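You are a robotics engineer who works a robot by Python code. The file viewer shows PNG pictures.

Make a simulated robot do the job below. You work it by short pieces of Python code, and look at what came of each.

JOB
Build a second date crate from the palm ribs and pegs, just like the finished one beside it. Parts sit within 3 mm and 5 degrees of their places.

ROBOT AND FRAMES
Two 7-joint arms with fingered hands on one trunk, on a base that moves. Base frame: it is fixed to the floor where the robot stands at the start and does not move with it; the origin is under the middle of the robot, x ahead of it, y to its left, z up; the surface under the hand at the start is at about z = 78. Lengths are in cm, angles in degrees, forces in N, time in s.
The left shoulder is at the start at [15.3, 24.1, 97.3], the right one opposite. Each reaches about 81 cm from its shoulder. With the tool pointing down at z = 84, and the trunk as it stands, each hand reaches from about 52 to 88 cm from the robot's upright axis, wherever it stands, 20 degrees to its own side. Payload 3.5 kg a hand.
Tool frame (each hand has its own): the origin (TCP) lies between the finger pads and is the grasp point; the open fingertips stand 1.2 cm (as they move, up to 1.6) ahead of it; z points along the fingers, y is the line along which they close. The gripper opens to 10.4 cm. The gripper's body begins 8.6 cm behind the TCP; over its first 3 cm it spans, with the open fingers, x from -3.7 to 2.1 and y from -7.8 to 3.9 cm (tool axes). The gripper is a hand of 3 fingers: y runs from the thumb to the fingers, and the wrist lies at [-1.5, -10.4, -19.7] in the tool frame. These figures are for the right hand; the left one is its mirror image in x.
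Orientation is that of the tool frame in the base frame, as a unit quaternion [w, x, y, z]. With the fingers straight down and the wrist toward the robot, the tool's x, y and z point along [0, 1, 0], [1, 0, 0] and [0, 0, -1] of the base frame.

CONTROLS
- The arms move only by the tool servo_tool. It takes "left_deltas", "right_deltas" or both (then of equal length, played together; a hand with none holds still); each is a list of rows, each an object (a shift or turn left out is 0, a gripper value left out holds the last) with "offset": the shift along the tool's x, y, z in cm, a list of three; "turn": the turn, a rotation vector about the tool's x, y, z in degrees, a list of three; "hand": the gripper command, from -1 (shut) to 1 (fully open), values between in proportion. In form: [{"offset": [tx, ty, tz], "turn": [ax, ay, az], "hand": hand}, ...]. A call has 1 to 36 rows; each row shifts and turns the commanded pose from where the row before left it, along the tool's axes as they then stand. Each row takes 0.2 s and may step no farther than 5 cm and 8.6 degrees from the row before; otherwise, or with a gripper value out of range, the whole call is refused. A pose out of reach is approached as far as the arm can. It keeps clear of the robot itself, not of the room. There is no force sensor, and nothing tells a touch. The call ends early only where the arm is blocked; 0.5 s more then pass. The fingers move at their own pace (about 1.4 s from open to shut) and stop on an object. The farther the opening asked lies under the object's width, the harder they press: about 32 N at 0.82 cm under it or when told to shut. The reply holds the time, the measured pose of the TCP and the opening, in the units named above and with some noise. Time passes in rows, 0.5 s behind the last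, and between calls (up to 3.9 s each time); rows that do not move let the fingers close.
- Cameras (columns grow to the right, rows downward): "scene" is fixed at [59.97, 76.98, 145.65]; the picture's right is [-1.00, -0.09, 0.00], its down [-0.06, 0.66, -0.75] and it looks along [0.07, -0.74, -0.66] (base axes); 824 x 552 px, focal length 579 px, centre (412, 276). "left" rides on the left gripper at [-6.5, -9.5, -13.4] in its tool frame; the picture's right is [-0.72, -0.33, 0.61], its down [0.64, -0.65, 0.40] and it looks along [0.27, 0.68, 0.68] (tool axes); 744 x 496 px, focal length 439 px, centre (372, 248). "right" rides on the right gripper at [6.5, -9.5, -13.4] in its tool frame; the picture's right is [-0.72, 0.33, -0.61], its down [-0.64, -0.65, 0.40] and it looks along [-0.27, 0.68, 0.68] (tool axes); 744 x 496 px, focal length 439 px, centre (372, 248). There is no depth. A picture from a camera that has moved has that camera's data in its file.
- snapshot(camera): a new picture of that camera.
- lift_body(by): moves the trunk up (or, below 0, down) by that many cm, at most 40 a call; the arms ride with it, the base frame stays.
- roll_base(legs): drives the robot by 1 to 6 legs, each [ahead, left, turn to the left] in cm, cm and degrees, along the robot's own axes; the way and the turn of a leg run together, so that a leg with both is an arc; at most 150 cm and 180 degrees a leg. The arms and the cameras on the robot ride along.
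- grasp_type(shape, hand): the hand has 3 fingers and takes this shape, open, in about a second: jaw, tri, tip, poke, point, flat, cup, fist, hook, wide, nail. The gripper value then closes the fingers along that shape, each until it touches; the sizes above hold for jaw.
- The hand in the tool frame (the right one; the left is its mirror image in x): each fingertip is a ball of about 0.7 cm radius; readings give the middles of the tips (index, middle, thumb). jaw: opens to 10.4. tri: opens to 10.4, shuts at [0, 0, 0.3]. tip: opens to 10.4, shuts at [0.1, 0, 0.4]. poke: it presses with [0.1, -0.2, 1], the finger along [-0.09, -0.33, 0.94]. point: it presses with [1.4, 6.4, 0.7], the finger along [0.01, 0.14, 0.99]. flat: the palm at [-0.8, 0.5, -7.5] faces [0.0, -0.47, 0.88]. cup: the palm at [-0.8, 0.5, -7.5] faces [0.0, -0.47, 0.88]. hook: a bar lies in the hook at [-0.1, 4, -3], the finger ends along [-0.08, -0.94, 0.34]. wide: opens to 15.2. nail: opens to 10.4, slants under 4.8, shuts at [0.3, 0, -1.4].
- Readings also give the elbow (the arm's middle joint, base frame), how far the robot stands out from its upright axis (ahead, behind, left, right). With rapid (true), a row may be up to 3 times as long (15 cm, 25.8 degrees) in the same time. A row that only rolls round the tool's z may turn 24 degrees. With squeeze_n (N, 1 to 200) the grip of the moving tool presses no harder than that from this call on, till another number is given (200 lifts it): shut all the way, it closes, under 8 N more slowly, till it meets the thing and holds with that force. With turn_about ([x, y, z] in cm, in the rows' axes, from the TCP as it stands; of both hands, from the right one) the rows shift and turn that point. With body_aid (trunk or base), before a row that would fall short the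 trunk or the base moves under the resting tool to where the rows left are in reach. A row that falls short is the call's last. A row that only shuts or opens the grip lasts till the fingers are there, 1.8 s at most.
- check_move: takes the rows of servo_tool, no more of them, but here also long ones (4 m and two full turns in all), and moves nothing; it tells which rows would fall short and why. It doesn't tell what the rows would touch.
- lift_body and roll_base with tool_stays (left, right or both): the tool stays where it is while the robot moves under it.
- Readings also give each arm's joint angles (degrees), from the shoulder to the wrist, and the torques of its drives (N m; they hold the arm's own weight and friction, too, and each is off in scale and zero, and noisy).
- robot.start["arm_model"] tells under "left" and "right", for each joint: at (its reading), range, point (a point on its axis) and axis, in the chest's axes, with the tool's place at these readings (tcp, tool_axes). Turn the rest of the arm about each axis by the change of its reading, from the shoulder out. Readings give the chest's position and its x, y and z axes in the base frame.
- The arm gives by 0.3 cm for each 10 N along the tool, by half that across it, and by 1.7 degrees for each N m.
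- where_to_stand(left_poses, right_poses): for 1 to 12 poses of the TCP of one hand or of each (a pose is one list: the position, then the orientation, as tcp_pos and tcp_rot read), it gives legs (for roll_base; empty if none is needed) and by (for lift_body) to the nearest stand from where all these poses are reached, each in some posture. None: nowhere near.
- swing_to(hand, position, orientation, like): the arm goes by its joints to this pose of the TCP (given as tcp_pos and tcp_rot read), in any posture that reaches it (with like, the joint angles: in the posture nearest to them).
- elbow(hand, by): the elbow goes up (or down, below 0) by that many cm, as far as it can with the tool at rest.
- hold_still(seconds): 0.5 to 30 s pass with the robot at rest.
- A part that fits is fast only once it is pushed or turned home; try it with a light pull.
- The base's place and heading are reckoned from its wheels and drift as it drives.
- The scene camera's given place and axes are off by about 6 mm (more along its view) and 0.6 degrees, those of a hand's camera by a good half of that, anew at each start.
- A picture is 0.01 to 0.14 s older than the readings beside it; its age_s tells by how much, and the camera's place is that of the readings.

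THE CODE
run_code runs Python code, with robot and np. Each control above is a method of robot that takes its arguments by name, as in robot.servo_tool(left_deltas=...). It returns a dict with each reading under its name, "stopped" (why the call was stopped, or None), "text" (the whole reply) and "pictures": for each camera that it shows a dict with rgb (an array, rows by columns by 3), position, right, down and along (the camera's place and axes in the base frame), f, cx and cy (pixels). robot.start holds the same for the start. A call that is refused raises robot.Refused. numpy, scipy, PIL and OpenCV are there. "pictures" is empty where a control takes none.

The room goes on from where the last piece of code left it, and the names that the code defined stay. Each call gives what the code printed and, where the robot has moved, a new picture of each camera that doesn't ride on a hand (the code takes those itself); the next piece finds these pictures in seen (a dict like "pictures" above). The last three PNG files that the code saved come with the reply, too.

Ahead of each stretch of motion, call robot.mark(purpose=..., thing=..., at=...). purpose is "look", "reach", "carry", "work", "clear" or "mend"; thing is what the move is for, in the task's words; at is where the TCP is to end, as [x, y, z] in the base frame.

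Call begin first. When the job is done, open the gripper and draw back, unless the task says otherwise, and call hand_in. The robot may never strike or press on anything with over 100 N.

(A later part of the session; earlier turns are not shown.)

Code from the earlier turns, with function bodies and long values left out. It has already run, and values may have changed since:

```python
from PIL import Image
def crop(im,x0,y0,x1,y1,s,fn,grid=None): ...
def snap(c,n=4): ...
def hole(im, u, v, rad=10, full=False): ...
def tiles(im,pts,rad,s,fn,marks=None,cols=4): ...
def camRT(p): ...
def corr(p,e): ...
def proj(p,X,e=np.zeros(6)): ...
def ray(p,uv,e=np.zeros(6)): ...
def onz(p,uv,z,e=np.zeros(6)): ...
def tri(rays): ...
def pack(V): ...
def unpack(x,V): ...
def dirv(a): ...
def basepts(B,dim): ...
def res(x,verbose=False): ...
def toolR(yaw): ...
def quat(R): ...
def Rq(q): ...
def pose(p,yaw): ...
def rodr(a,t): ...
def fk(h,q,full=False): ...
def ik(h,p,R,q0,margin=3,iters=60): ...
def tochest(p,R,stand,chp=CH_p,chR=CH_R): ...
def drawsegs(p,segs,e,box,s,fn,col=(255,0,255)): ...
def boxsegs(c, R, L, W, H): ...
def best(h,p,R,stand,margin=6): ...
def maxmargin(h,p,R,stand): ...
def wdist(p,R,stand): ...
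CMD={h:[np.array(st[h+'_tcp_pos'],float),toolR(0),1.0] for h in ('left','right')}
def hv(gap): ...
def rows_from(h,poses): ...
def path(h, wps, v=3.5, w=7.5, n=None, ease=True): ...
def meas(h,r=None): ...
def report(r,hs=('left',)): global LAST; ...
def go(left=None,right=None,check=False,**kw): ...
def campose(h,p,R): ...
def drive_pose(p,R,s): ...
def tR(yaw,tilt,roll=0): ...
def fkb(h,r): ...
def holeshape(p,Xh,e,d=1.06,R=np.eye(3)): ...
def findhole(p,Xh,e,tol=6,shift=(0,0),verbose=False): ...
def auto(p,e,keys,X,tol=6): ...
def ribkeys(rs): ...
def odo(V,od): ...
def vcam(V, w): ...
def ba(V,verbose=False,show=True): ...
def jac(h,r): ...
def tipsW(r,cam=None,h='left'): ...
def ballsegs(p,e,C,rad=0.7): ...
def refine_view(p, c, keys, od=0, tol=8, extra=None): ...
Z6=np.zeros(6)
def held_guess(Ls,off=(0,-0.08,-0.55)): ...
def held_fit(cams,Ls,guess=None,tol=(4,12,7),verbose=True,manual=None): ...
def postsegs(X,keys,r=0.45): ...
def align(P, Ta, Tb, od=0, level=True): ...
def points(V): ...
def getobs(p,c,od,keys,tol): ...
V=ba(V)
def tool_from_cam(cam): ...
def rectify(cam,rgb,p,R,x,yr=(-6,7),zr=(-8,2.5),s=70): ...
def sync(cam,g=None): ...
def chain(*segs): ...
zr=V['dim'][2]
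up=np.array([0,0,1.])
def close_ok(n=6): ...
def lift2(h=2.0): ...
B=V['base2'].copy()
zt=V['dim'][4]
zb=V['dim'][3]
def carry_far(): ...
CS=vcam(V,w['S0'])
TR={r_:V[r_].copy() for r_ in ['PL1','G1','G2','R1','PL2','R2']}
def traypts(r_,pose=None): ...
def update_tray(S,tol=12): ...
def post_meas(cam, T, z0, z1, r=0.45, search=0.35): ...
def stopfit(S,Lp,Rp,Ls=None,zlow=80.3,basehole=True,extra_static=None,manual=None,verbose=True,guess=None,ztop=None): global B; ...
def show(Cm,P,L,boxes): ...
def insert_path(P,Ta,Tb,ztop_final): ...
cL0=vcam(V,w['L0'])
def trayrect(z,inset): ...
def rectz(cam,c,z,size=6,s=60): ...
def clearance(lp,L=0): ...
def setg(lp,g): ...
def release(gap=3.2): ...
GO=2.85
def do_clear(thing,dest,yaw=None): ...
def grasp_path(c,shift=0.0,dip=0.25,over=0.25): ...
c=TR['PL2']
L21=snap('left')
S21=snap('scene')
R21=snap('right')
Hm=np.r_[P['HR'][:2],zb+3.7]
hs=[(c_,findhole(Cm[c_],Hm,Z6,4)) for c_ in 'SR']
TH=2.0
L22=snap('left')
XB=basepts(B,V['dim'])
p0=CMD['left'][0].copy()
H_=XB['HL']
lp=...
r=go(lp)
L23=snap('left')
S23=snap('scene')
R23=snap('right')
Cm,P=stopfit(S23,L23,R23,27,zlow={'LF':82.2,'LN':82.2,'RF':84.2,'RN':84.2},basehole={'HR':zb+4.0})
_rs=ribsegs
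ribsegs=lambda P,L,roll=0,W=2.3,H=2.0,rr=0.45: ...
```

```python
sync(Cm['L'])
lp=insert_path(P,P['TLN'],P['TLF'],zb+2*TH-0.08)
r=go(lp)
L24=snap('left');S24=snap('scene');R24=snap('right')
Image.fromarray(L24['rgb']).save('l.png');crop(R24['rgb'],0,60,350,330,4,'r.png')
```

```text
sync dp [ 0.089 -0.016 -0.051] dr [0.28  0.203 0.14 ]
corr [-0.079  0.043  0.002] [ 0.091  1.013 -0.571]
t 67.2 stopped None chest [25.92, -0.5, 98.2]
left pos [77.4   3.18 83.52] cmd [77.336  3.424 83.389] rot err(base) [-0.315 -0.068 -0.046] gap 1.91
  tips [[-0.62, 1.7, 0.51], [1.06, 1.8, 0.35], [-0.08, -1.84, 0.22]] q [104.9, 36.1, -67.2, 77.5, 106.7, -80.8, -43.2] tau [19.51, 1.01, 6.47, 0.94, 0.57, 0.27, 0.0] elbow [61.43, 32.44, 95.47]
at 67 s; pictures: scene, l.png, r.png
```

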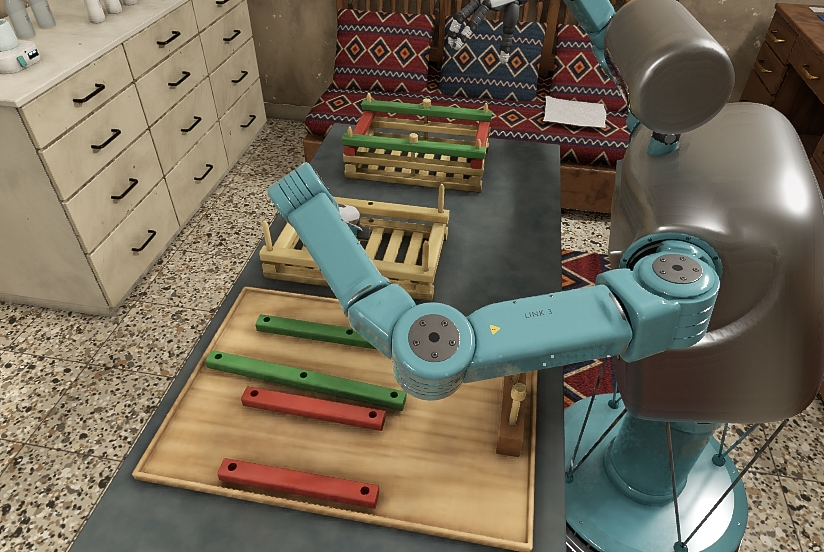

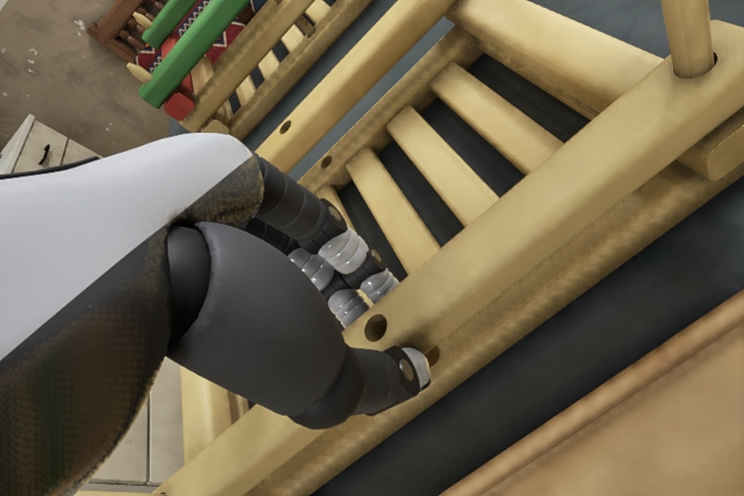

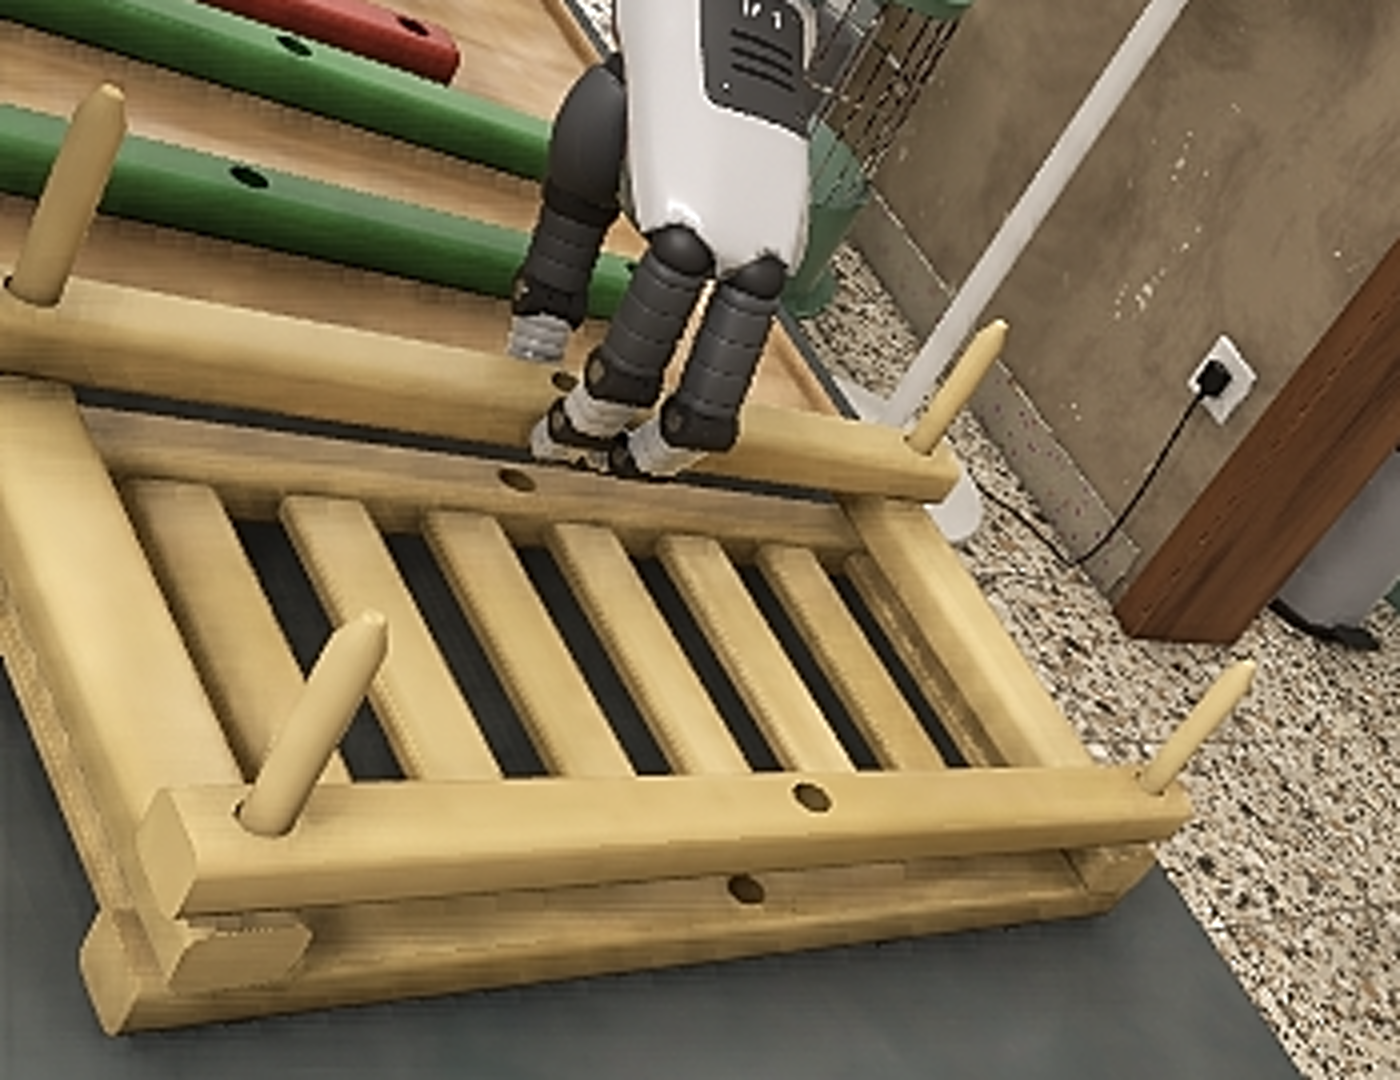

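```python
p0=CMD['left'][0].copy()
do_clear('second plain long palm rib',p0+[0,1.5,5.5])
c=TR['R1']
robot.mark(purpose='reach',thing='first red palm rib',at=[float(c[0]),float(c[1]),80.1])
lp=setg(path('left',[([77.3,13,89],None,None),([77.2,25.5,87],c[2]-90,None),([c[0]-0.1,c[1],83.5],c[2]-90,None)],v=4.0,w=8),hv(GO))
clearance(lp);r=go(lp)
L25=snap('left');S25=snap('scene');R25=snap('right')
Image.fromarray(L25['rgb']).save('l.png')
BH={'HR':zb+4.0,'HL':zb+4.0}
Cm,P=stopfit(S25,L25,R25,None,zlow=84.2,basehole=BH);print(tool_from_cam(Cm['L']));print(TR)
```

```text
3 rows; clearance 9.7LF 10.0LF 11.1LF
t 69.3 stopped None chest [25.92, -0.51, 98.22]
left pos [77.24  4.8  89.02] cmd [77.336  4.924 88.889] rot err(base) [-0.316 -0.068 -0.161] gap 3.41
  tips [[-0.65, 2.4, 0.42], [1.17, 2.41, 0.38], [-0.01, -2.45, 0.31]] q [110.8, 36.7, -66.1, 75.5, 110.0, -86.4, -42.0] tau [19.93, 0.07, 6.4, 0.28, 0.68, 0.23, 0.01] elbow [61.28, 33.14, 98.58]
9 rows; clearance 11.1LN 10.9LN 11.2LN 12.3LN 14.2LN 16.6LN 19.2LN 21.0peg2 21.0peg2
t 71.6 stopped None chest [25.91, -0.43, 98.43]
left pos [77.38 30.34 83.7 ] cmd [77.198 30.478 83.5  ] rot err(base) [-0.229  0.012  0.055] gap 3.07
  tips [[-0.56, 2.17, 0.35], [1.09, 2.11, 0.4], [-0.01, -2.14, 0.34]] q [99.5, 64.0, -59.2, 70.1, 114.9, -97.8, -72.8] tau [15.32, 1.66, 5.67, 0.98, 0.63, 0.1, 0.04] elbow [53.45, 44.82, 96.03]
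   S HL [346.166 259.849] [ 0.006 -0.241]
   S HR [370.543 203.539] [-0.3    0.122]
   L HL [244.183  95.359] [-0.162 -0.146]
   R HL [141.986 156.023] [0.2  0.21]
   R HR [202.944 259.407] [-0.028 -0.663]
   posts {'S LF': [-0.01, -0.01], 'S LN': [0.07, 0.02], 'S RF': [-0.01, -0.0], 'S RN': [0.03], 'L RF': [0.0, -0.01], 'R LF': [0.02, -0.0], 'R LN': [-0.01], 'R RF': [0.07, -0.03], 'R RN': [0.01, -0.02]}
   static 10
nL [ 0.017  0.134 -0.092  0.019 -0.075 -0.03 ] nR [ 0.055  0.068  0.103  0.05  -0.03   0.005]
base [76.664 -5.053 -5.098] d [-0.012  0.019  0.047] sd [0.018 0.034 0.071]
(array([77.166, 30.432, 83.548]), array([[ 0.995, -0.1  ,  0.001],
       [-0.1  , -0.995, -0.004],
       [ 0.002,  0.004, -1.   ]]))
{'G1': array([74.668, 16.665, -5.414]), 'G2': array([79.72 , 25.695, -8.889]), 'R1': array([77.298, 30.478, -5.9  ]), 'R2': array([76.631, 41.598, -4.852])}
at 72 s; pictures: scene, l.png
```

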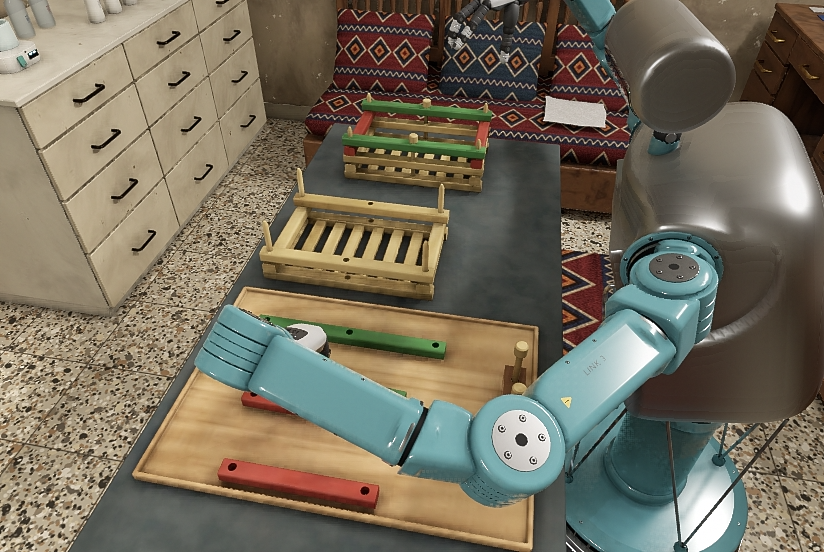

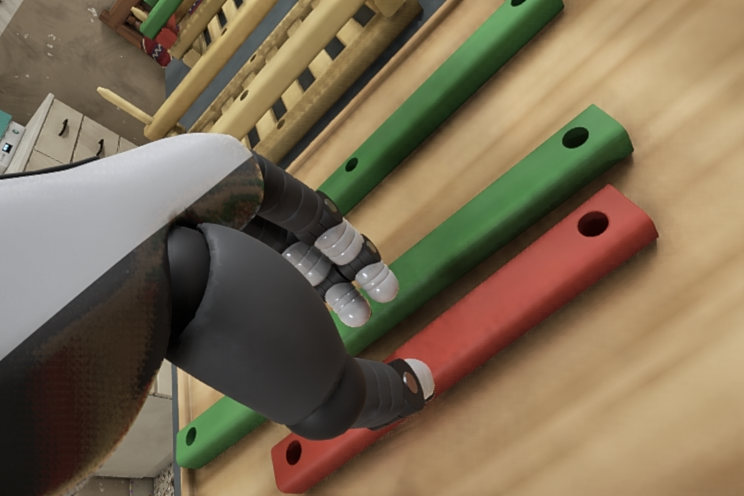

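```python
sync(Cm['L'])
lp=grasp_path(TR['R1'],1.4,dip=0.27,over=0.1)
lp[-1]=(lp[-1][0]-[0,0,0.05],lp[-1][1],lp[-1][2])
r=go(lp)
ok=False
if r['left_tcp_pos'][2]-CMD['left'][0][2]<0.33: ok=close_ok()
L26=snap('left');Image.fromarray(L26['rgb']).save('l.png')
XB=basepts(B,V['dim']);p0=CMD['left'][0].copy();near=(XB['TLN']+XB['TRN'])/2
lp=chain(lift2,lambda:path('left',[(p0+[-0.7,-2.0,6],None,None),([71,18.5,92.8],-58,None),([64.5,2,93.6],-15,None),([near[0]+0.05,near[1],zt+2.4],B[2]-1.3,None)],v=3.5,w=7.8))
clearance(lp,20);print(np.array([a[0] for a in lp]).round(1).tolist());go(lp,check=True)
```

```text
sync dp [-0.032 -0.046  0.048] dr [-0.24  -0.074  0.158]
t 73.7 stopped None chest [25.8, -0.4, 98.2]
left pos [77.52 31.94 80.08] cmd [77.342 31.881 80.037] rot err(base) [ 0.343 -0.018  0.055] gap 3.07
  tips [[-0.56, 2.17, 0.35], [1.09, 2.11, 0.4], [-0.01, -2.14, 0.34]] q [97.3, 65.6, -62.8, 68.8, 115.8, -94.6, -77.9] tau [13.96, 2.18, 5.97, 0.71, 0.74, 0.1, 0.02] elbow [52.42, 45.66, 95.19]
t 74.6 stopped None chest [25.8, -0.39, 98.2]
left pos [77.51 31.92 80.1 ] cmd [77.342 31.881 80.037] rot err(base) [ 0.343 -0.018 -0.059] gap 2.24
  tips [[-0.59, 1.7, 0.42], [1.09, 1.66, 0.35], [-0.02, -2.02, 0.33]] q [97.4, 65.6, -62.8, 68.8, 115.8, -94.6, -77.9] tau [14.3, 2.72, 5.92, 0.67, 0.75, 0.1, -0.01] elbow [52.42, 45.66, 95.19]
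grip ok True
18 rows; clearance 15.8peg2 15.8peg2 15.6peg2 15.2peg2 14.7peg2 14.0peg1 13.4peg1 11.7LN 8.4LN 5.3LN 2.7LN 2.0LN 2.0LN 2.1LN 2.2LN 1.8LN 1.2LN 1.0LN
[[77.3, 31.9, 80.7], [77.3, 31.9, 82.0], [77.2, 31.3, 83.5], [76.7, 29.9, 86.0], [75.9, 28.1, 87.9], [74.8, 26.1, 89.6], [73.7, 23.9, 91.0], [72.4, 21.5, 92.1], [71.3, 19.1, 92.7], [70.1, 16.6, 93.0], [68.9, 13.9, 93.2], [67.7, 11.2, 93.4], [66.6, 8.3, 93.5], [65.5, 5.4, 93.6], [64.6, 2.4, 93.6], [63.9, -0.7, 93.2], [63.4, -2.9, 92.6], [63.3, -3.9, 92.4]]
every row is in reach
left fingertips at the last pose, as now bent (base frame): [[64.9, -4.7, 91.8], [65.0, -3.0, 91.8], [61.2, -3.7, 91.9]]
at 75 s; pictures: scene, l.png
```

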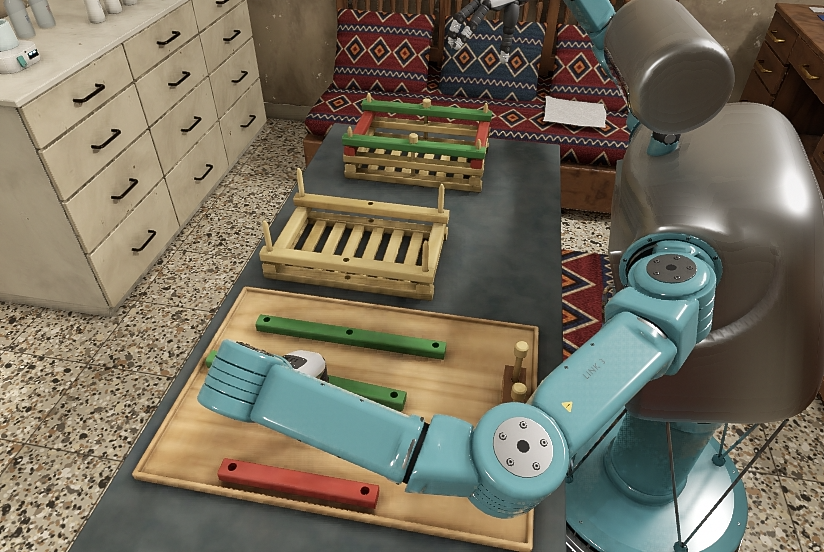

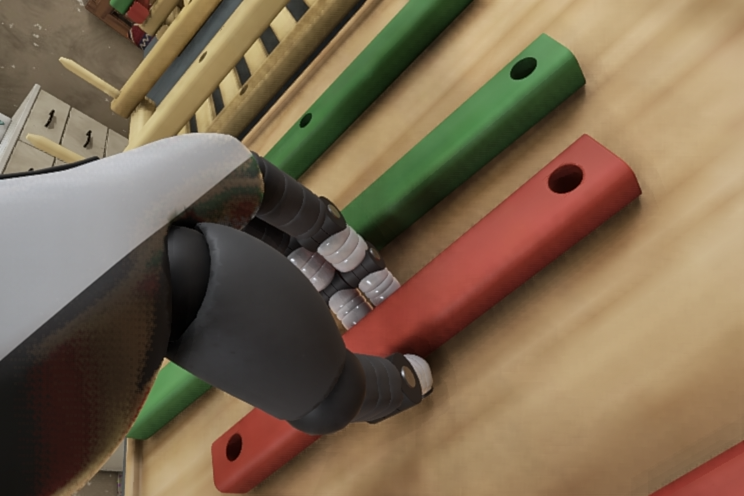

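```python
robot.mark(purpose='carry',thing='first red palm rib',at=[float(near[0]),float(near[1]),85.5])
r=go(lp)
L27=snap('left');S27=snap('scene');R27=snap('right')
TR.pop('R1');update_tray(S27)
Cm,P=stopfit(S27,L27,R27,17,zlow=84.2,basehole=BH)
print(P['a']-P['TRN'],P['b']-P['TLN'])
show(Cm,P,20,{'L':((150,0,744,496),2),'R':((0,30,200,300),4),'S':((380,140,480,300),5)})
```

```text
t 78.7 stopped None chest [25.75, -0.56, 98.45]
left pos [63.25 -3.91 92.01] cmd [63.267 -3.853 92.351] rot err(base) [ 0.256  0.229 -0.573] gap 2.02
  tips [[-0.64, 1.64, 0.51], [1.08, 1.63, 0.37], [-0.01, -1.89, 0.29]] q [135.1, 22.1, -84.0, 118.7, 80.2, -100.0, 99.5] tau [15.71, 0.96, 6.39, -1.72, -0.77, 0.02, -0.02] elbow [60.55, 25.67, 109.62]
   S HL [346.164 259.842] [ 0.07  -0.307]
   S HR [370.548 203.537] [-0.135  0.08 ]
   L HR [473.693 135.249] [-0.254 -0.273]
   L a [564.548 178.376] [0.018 0.019]
   L b [234.588 449.114] [-0.001 -0.   ]
   R HL [142.472 155.231] [0.315 0.18 ]
   R HR [203.458 258.501] [-0.019 -0.462]
   R a [101.819 187.215] [ 0.016 -0.009]
   posts {'S LF': [0.03, -0.0], 'S RF': [0.02, 0.03], 'S RN': [-0.02], 'L LN': [-0.01, 0.0], 'L RF': [-0.02, 0.0], 'R LF': [-0.07, 0.03], 'R RF': [0.04, -0.0], 'R RN': [0.02, -0.03]}
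   static 4
nL [ 0.004  0.028 -0.053 -0.052  0.011  0.008] nR [ 0.072  0.06   0.069  0.061 -0.024  0.018]
base [76.645 -5.072 -5.175] d [-0.018 -0.019 -0.078] sd [0.022 0.031 0.091]
held [63.063 -3.77  92.64  83.601  0.457] sd [0.031 0.044 0.038 0.136 0.179]
[-0.317  0.104  2.621] [0.044 0.066 2.757]
at 79 s; pictures: scene, a.png, b.png, c.png
```

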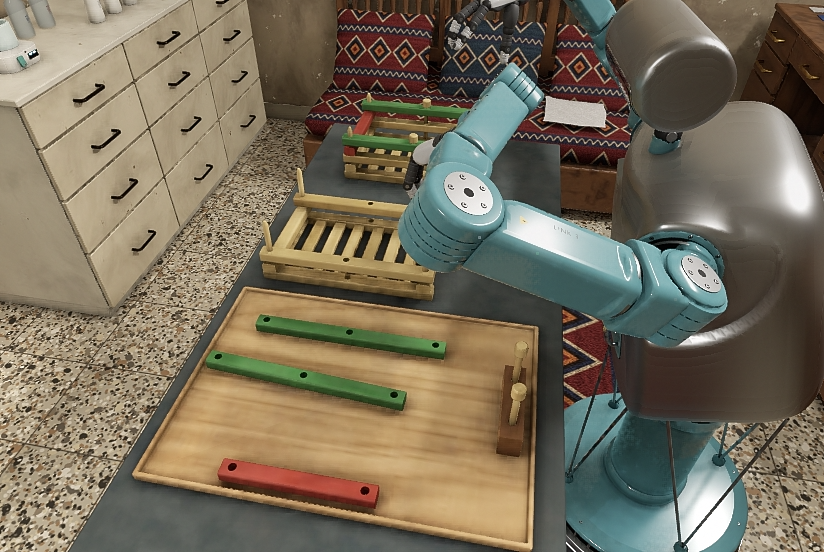

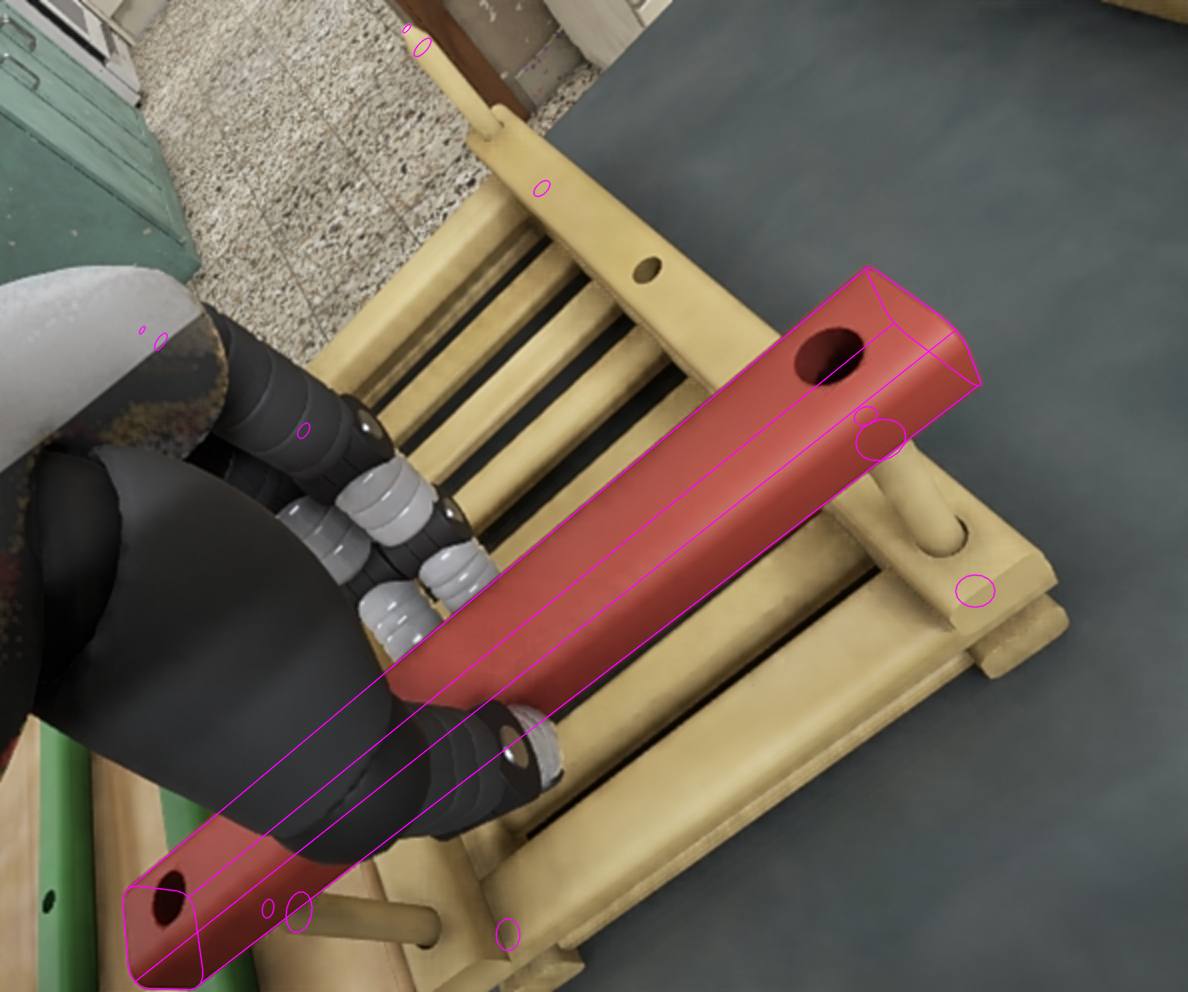

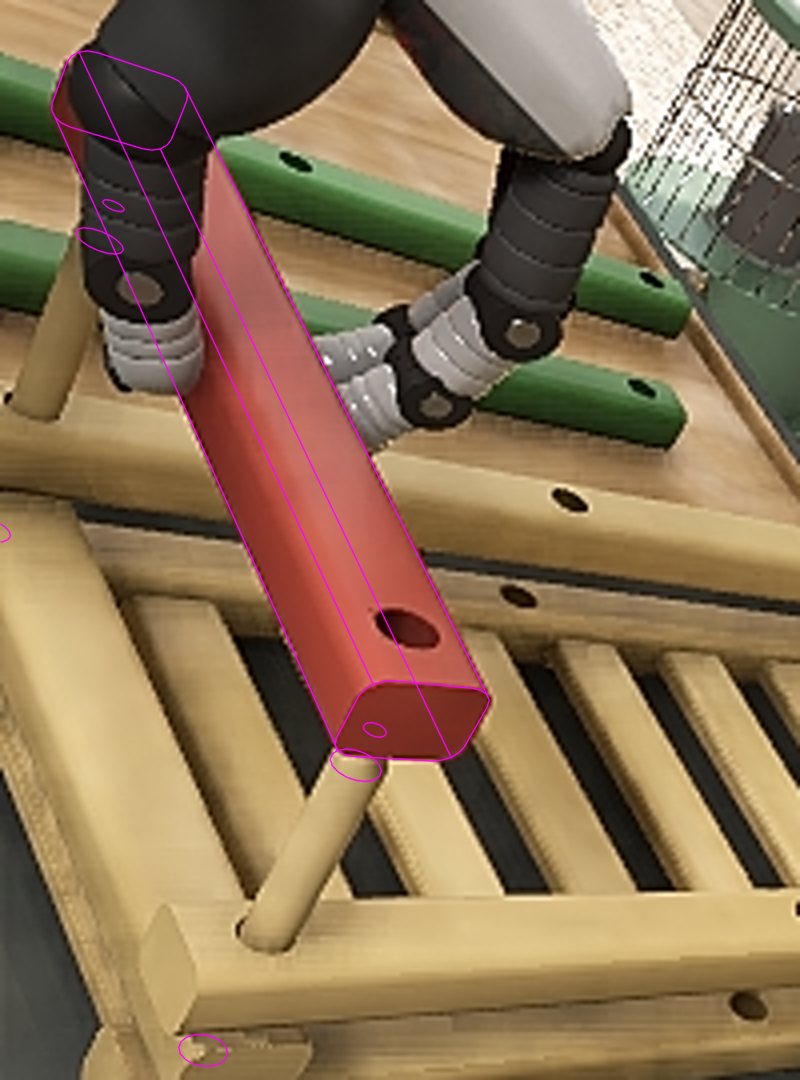

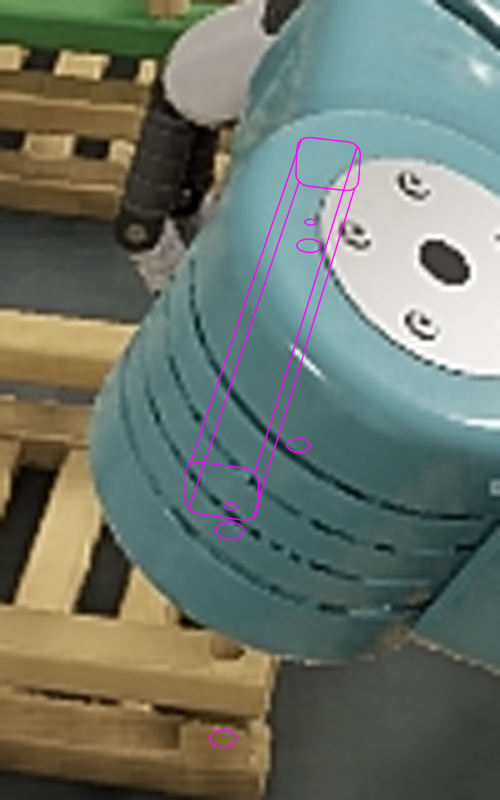

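```python
sync(Cm['L'])
lp=insert_path(P,P['TRN'],P['TLN'],zb+3*TH-0.08)
r=go(lp)
L28=snap('left');S28=snap('scene');R28=snap('right')
Image.fromarray(L28['rgb']).save('l.png');crop(R28['rgb'],0,60,350,330,4,'r.png')
```

```text
sync dp [-0.065 -0.064 -0.184] dr [ 0.326  0.178 -0.327]
corr [ 0.139 -0.085  0.001] [-0.455  0.041  1.224]
t 81.1 stopped None chest [25.71, -0.55, 98.47]
left pos [63.34 -3.81 85.43] cmd [63.341 -4.003 85.405] rot err(base) [-0.43  -0.112 -0.089] gap 2.08
  tips [[-0.64, 1.64, 0.51], [1.08, 1.63, 0.37], [-0.11, -1.87, 0.27]] q [128.9, 22.2, -90.9, 124.0, 71.2, -96.7, 107.0] tau [15.09, -0.07, 5.95, -1.29, -0.86, -0.04, 0.05] elbow [62.03, 25.22, 106.4]
at 81 s; pictures: scene, l.png, r.png
```

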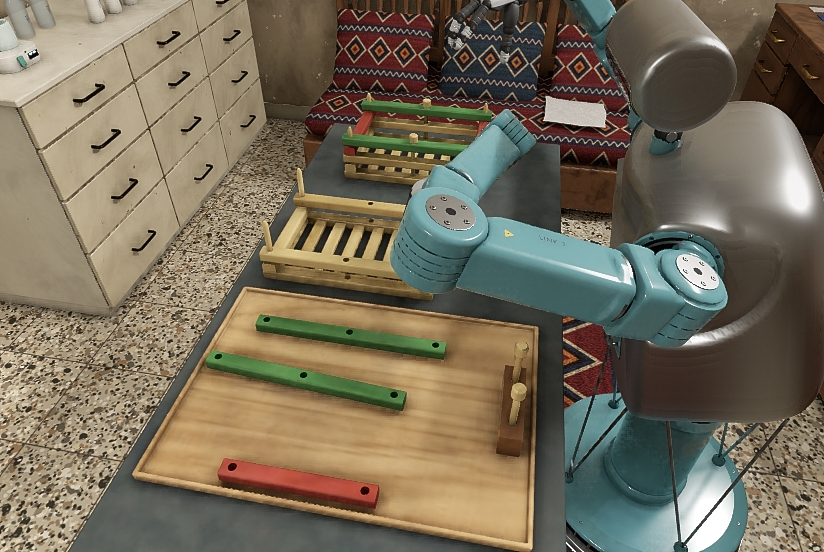

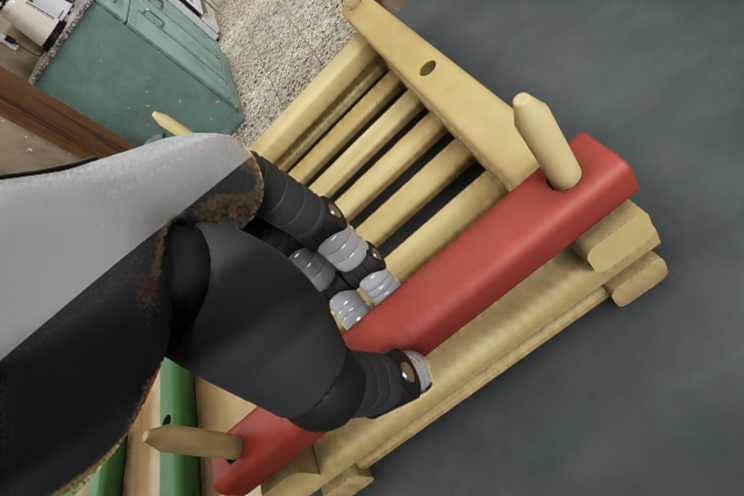

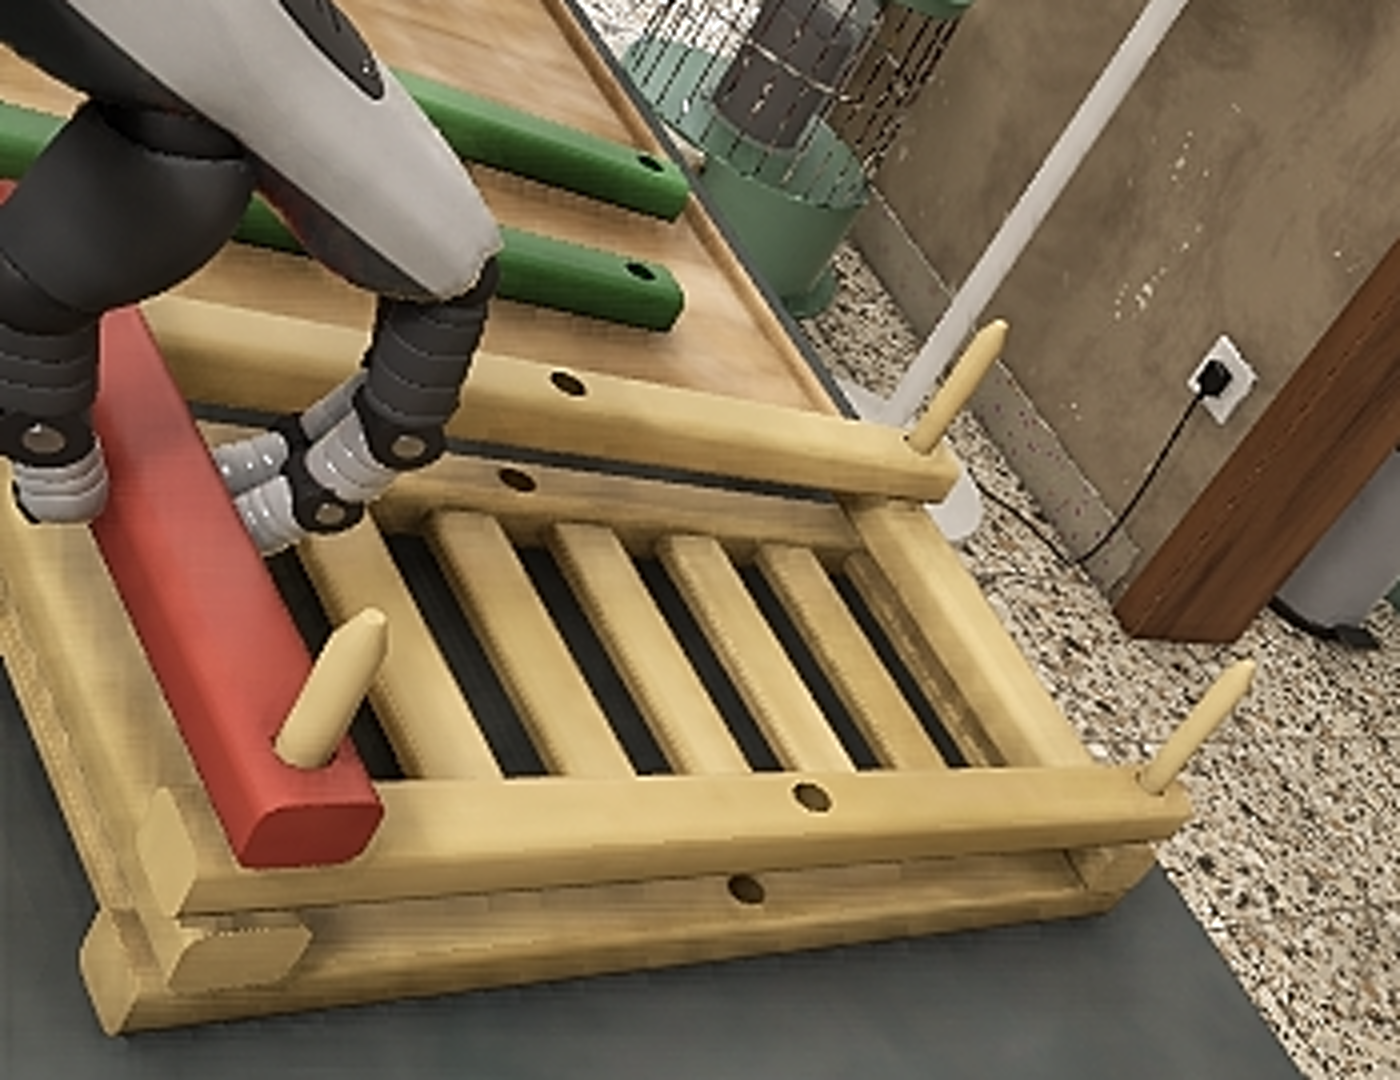

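```python
p0=CMD['left'][0].copy()
do_clear('first red palm rib',p0+[1.0,1.0,7.3],-8)
c=TR['R2']
robot.mark(purpose='reach',thing='second red palm rib',at=[float(c[0]),float(c[1]),80.1])
lp=setg(path('left',[([68.5,11,92.6],-35,None),([75,34,87.5],-85,None),([c[0]-0.1,c[1],83.3],c[2]-90,None)],v=4.3,w=8),hv(GO))
clearance(lp);ck=robot.check_move(left_deltas=rows_from('left',lp));print(ck['text'])
if 'every row is in reach' in ck['text']:
    r=go(lp)
    L29=snap('left');S29=snap('scene');R29=snap('right')
    Image.fromarray(L29['rgb']).save('l.png')
    Cm,P=stopfit(S29,L29,R29,None,zlow={'LF':84.2,'RF':84.2,'LN':86.2,'RN':86.2},basehole=BH);print(tool_from_cam(Cm['L']))
    Image.fromarray(np.hstack([rectz(cm,(70,43.5),79.3) for cm in (dict(CS,rgb=S27['rgb']),Cm['L'],cL0)])).save('a.png')
```

```text
6 rows; clearance 6.1LN 6.3LN 6.7LN 6.6LN 6.5LN 6.5LN
t 83.6 stopped None chest [26.03, -0.62, 98.09]
left pos [64.35 -2.97 92.73] cmd [64.341 -3.003 92.705] rot err(base) [-0.259 -0.226  0.135] gap 3.33
  tips [[-0.59, 2.46, 0.43], [1.06, 2.4, 0.31], [0.0, -2.46, 0.34]] q [136.2, 25.0, -84.0, 118.8, 80.3, -98.5, 96.3] tau [15.56, -0.09, 5.83, -2.07, -0.79, 0.0, 0.03] elbow [60.21, 27.25, 109.78]
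14 rows; clearance 4.8LN 1.9LN 1.6LN 3.7LN 7.0LN 9.9LN 12.6LN 15.5LN 16.1peg2 17.0peg2 19.1peg2 21.7peg2 23.0peg2 23.5peg2
every row is in reach
left fingertips at the last pose, as now bent (base frame): [[75.7, 39.2, 82.8], [77.4, 39.0, 82.8], [76.7, 44.1, 82.9]]
t 86.8 stopped None chest [26.01, -0.61, 98.11]
left pos [76.51 41.59 83.3 ] cmd [76.531 41.598 83.3  ] rot err(base) [-0.687  0.029 -0.077] gap 3.09
  tips [[-0.57, 2.11, 0.5], [1.17, 2.22, 0.32], [-0.06, -2.19, 0.33]] q [112.0, 68.2, -76.5, 50.1, 119.5, -105.4, -92.8] tau [13.66, -0.23, 4.62, 0.9, 0.65, 0.05, 0.04] elbow [51.85, 46.11, 98.0]
   S HL [346.159 259.846] [-0.097 -0.179]
   S HR [370.586 203.537] [-0.273  0.19 ]
   L HL [221.943  58.26 ] [-0.215  0.305]
   L HR [211.54   11.076] [-0.019  0.061]
   R HL [141.935 155.969] [0.234 0.11 ]
   R HR [202.909 259.317] [-0.306 -0.74 ]
   posts {'S LF': [-0.02, -0.02], 'S LN': [0.16], 'S RF': [0.0, 0.02], 'S RN': [-0.0], 'L LF': [0.02, 0.01], 'L RF': [0.01], 'R LF': [0.02, 0.0], 'R LN': [-0.02], 'R RF': [0.06, -0.03], 'R RN': [0.01]}
   static 9
nL [-0.038  0.092 -0.09   0.052  0.021 -0.011] nR [ 0.08   0.052  0.115  0.05  -0.011  0.015]
base [76.663 -5.034 -5.206] d [ 0.018  0.038 -0.03 ] sd [0.018 0.032 0.078]
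(array([76.304, 41.812, 83.275]), array([[ 0.997, -0.082,  0.003],
       [-0.082, -0.997, -0.011],
       [ 0.004,  0.01 , -1.   ]]))
at 87 s; pictures: scene, l.png, a.png
```

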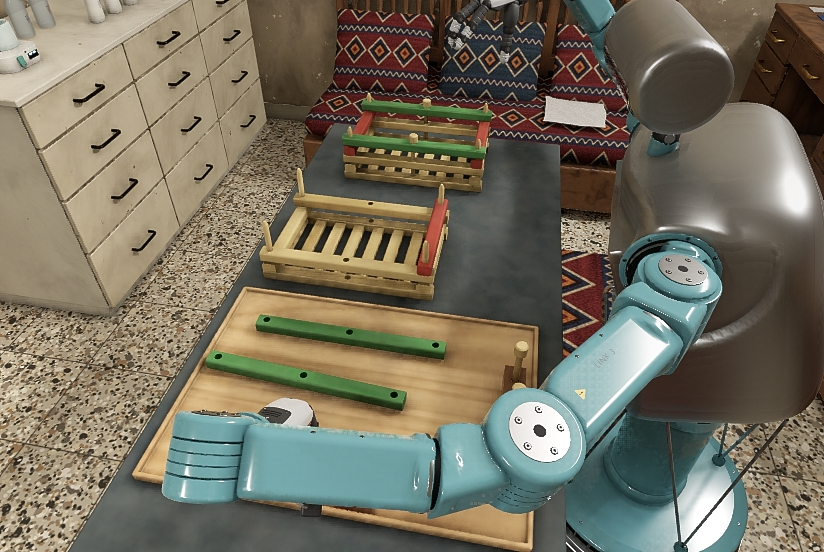

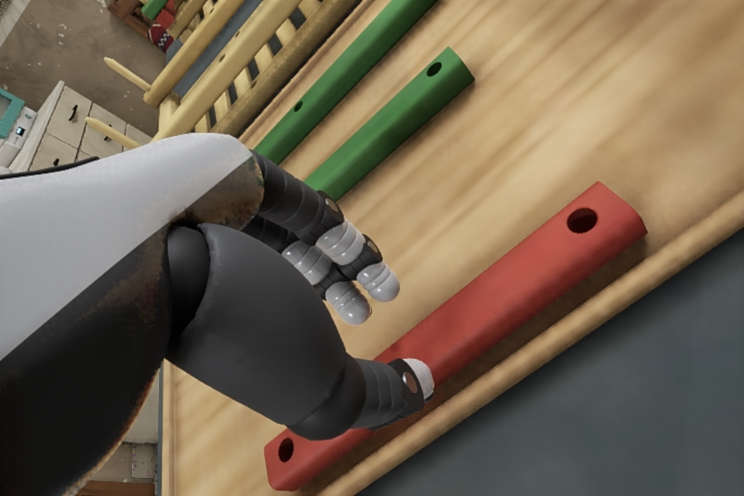

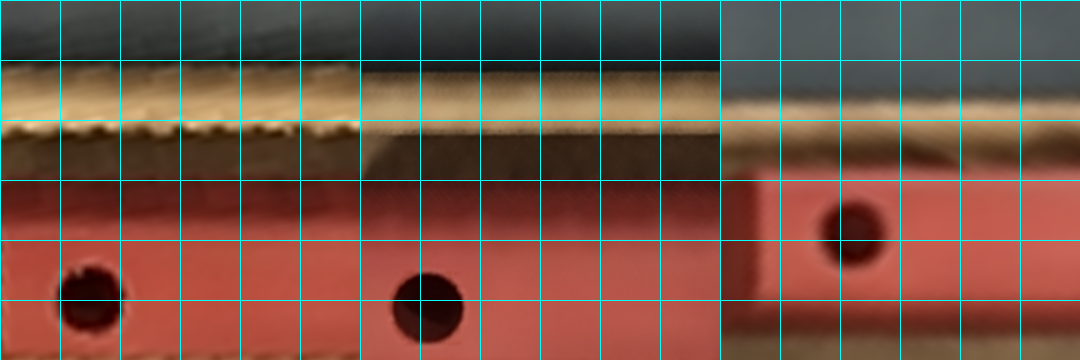

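```python
sync(Cm['L'])
c=TR['R2'];Rg=toolR(c[2]-90);c3=np.array([c[0],c[1],zr])-Rg[:,0]*0.03;ty=Rg[:,1];g=CMD['left'][2]
lp=[(c3+ty*y+up*z,Rg,g) for y,z in [(0,1.7),(0.05,0.7),(0.1,0.15),(0.55,0.03),(1.05,-0.03),(1.15,-0.3),(1.1,-0.52)]]
r=go(lp)
ok=False
if r['left_tcp_pos'][2]-CMD['left'][0][2]<0.33: ok=close_ok()
L30=snap('left');Image.fromarray(L30['rgb']).save('l.png')
XB=basepts(B,V['dim']);p0=CMD['left'][0].copy();far=(XB['TLF']+XB['TRF'])/2
lp=chain(lift2,lambda:path('left',[(p0+[0.5,-3.0,5],None,None),([81.5,19,92.3],-55,None),([88,1,93.6],-15,None),([far[0],far[1],zt+2.4],B[2]-0.8,None)],v=3.8,w=7.8))
clearance(lp,20);print(np.array([a[0] for a in lp]).round(1).tolist());go(lp,check=True)
```

```text
sync dp [-0.227  0.214 -0.025] dr [-0.614 -0.164  0.155]
t 88.5 stopped None chest [26.01, -0.61, 98.11]
left pos [76.7  40.23 80.11] cmd [76.508 40.505 80.037] rot err(base) [ 0.458 -0.019  0.037] gap 3.07
  tips [[-0.57, 2.11, 0.5], [1.1, 2.19, 0.44], [-0.06, -2.19, 0.33]] q [106.9, 69.1, -76.3, 55.1, 120.0, -99.6, -91.9] tau [12.77, 0.59, 5.29, 0.24, 0.79, 0.02, -0.02] elbow [51.6, 46.55, 96.99]
t 89.8 stopped None chest [26.01, -0.61, 98.11]
left pos [76.71 40.23 80.1 ] cmd [76.508 40.505 80.037] rot err(base) [ 0.458 -0.019  0.037] gap 2.25
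  tips [[-0.58, 1.76, 0.41], [1.05, 1.8, 0.48], [0.01, -1.76, 0.22]] q [106.9, 69.1, -76.3, 55.1, 120.0, -99.6, -91.9] tau [13.31, 0.99, 5.3, 0.45, 0.68, -0.03, 0.02] elbow [51.6, 46.55, 96.99]
grip ok True
18 rows; clearance 17.3peg2 17.3peg2 16.9peg2 16.4peg2 16.2peg2 16.4peg2 17.7peg2 15.8LN 13.0LN 11.6LN 10.0LF 7.0LF 4.6LF 2.8LF 2.5LF 1.8LF 1.2LF 1.0LF
[[76.5, 40.5, 80.7], [76.5, 40.5, 82.0], [76.7, 39.4, 83.3], [77.1, 37.0, 85.3], [77.7, 34.1, 87.1], [78.4, 30.8, 88.7], [79.2, 27.5, 90.1], [80.1, 24.0, 91.3], [81.0, 20.6, 92.1], [82.0, 17.3, 92.5], [83.2, 14.0, 92.9], [84.4, 10.6, 93.2], [85.7, 7.3, 93.4], [87.0, 4.0, 93.6], [88.1, 0.6, 93.6], [89.2, -2.8, 93.2], [89.8, -5.2, 92.6], [90.1, -6.3, 92.4]]
every row is in reach
left fingertips at the last pose, as now bent (base frame): [[91.9, -7.3, 91.6], [92.1, -5.7, 91.6], [88.4, -6.4, 91.8]]
at 90 s; pictures: scene, l.png
```

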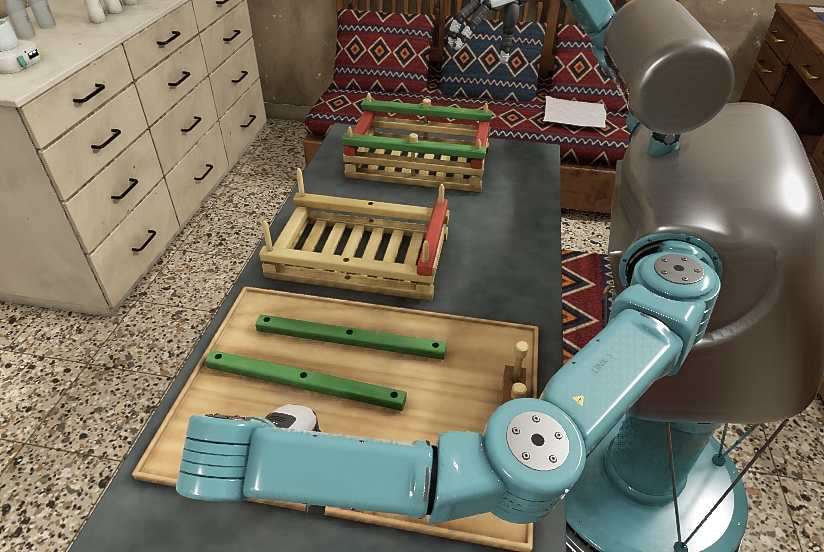

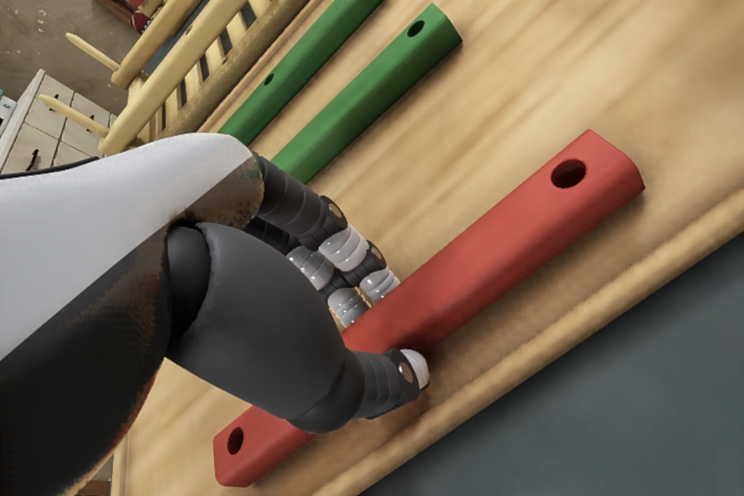

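```python
robot.mark(purpose='carry',thing='second red palm rib',at=[float(far[0]),float(far[1]),85.5])
r=go(lp)
L31=snap('left');S31=snap('scene');R31=snap('right')
TR.pop('R2');update_tray(S31)
Cm,P=stopfit(S31,L31,R31,17,zlow={'LF':84.2,'RF':84.2,'LN':86.2,'RN':86.2},basehole=BH)
print(P['a']-P['TRF'],P['b']-P['TLF'])
show(Cm,P,20,{'L':((150,50,744,496),2),'R':((200,100,360,290),5),'S':((240,140,330,290),6)})
```

```text
t 93.8 stopped None chest [25.97, -0.6, 98.09]
left pos [90.09 -6.57 92.07] cmd [90.108 -6.259 92.351] rot err(base) [ 0.239 -0.094  0.006] gap 2.02
  tips [[-0.61, 1.58, 0.44], [1.09, 1.74, 0.39], [0.04, -1.9, 0.26]] q [128.0, 4.4, -91.9, 44.2, 74.6, -75.6, 47.7] tau [22.85, 1.41, 4.08, -0.63, -0.61, 0.42, 0.05] elbow [61.5, 15.99, 105.89]
   S HL [346.168 259.8  ] [-0.068 -0.124]
   S HR [370.58  203.539] [-0.176  0.201]
   S b [262.975 207.945] [-0.03  -0.049]
   L a [565.852 173.986] [-0.008 -0.042]
   L b [237.323 446.864] [-0.004  0.009]
   R HL [142.106 156.033] [0.322 0.025]
   R HR [203.044 259.385] [-0.127 -0.82 ]
   R a [323.857 213.443] [-0.042 -0.008]
   R b [259.766 128.073] [-0.036  0.027]
   posts {'S LF': [-0.01, -0.02], 'S LN': [0.15], 'S RF': [0.02], 'L LF': [-0.05, 0.06], 'L RF': [0.01, -0.01], 'R LF': [-0.07, 0.04], 'R LN': [-0.02], 'R RF': [0.09, 0.0], 'R RN': [0.0]}
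   static 4
nL [ 0.075 -0.053  0.055 -0.014 -0.018 -0.012] nR [ 0.074  0.081  0.052  0.1   -0.004 -0.007]
base [76.651 -5.032 -5.244] d [-0.012  0.002 -0.038] sd [0.021 0.032 0.086]
held [90.022 -6.47  92.427 84.855  0.187] sd [0.031 0.029 0.034 0.156 0.153]
[-0.058 -0.205  2.448] [-0.087 -0.203  2.504]
at 94 s; pictures: scene, a.png, b.png, c.png
```

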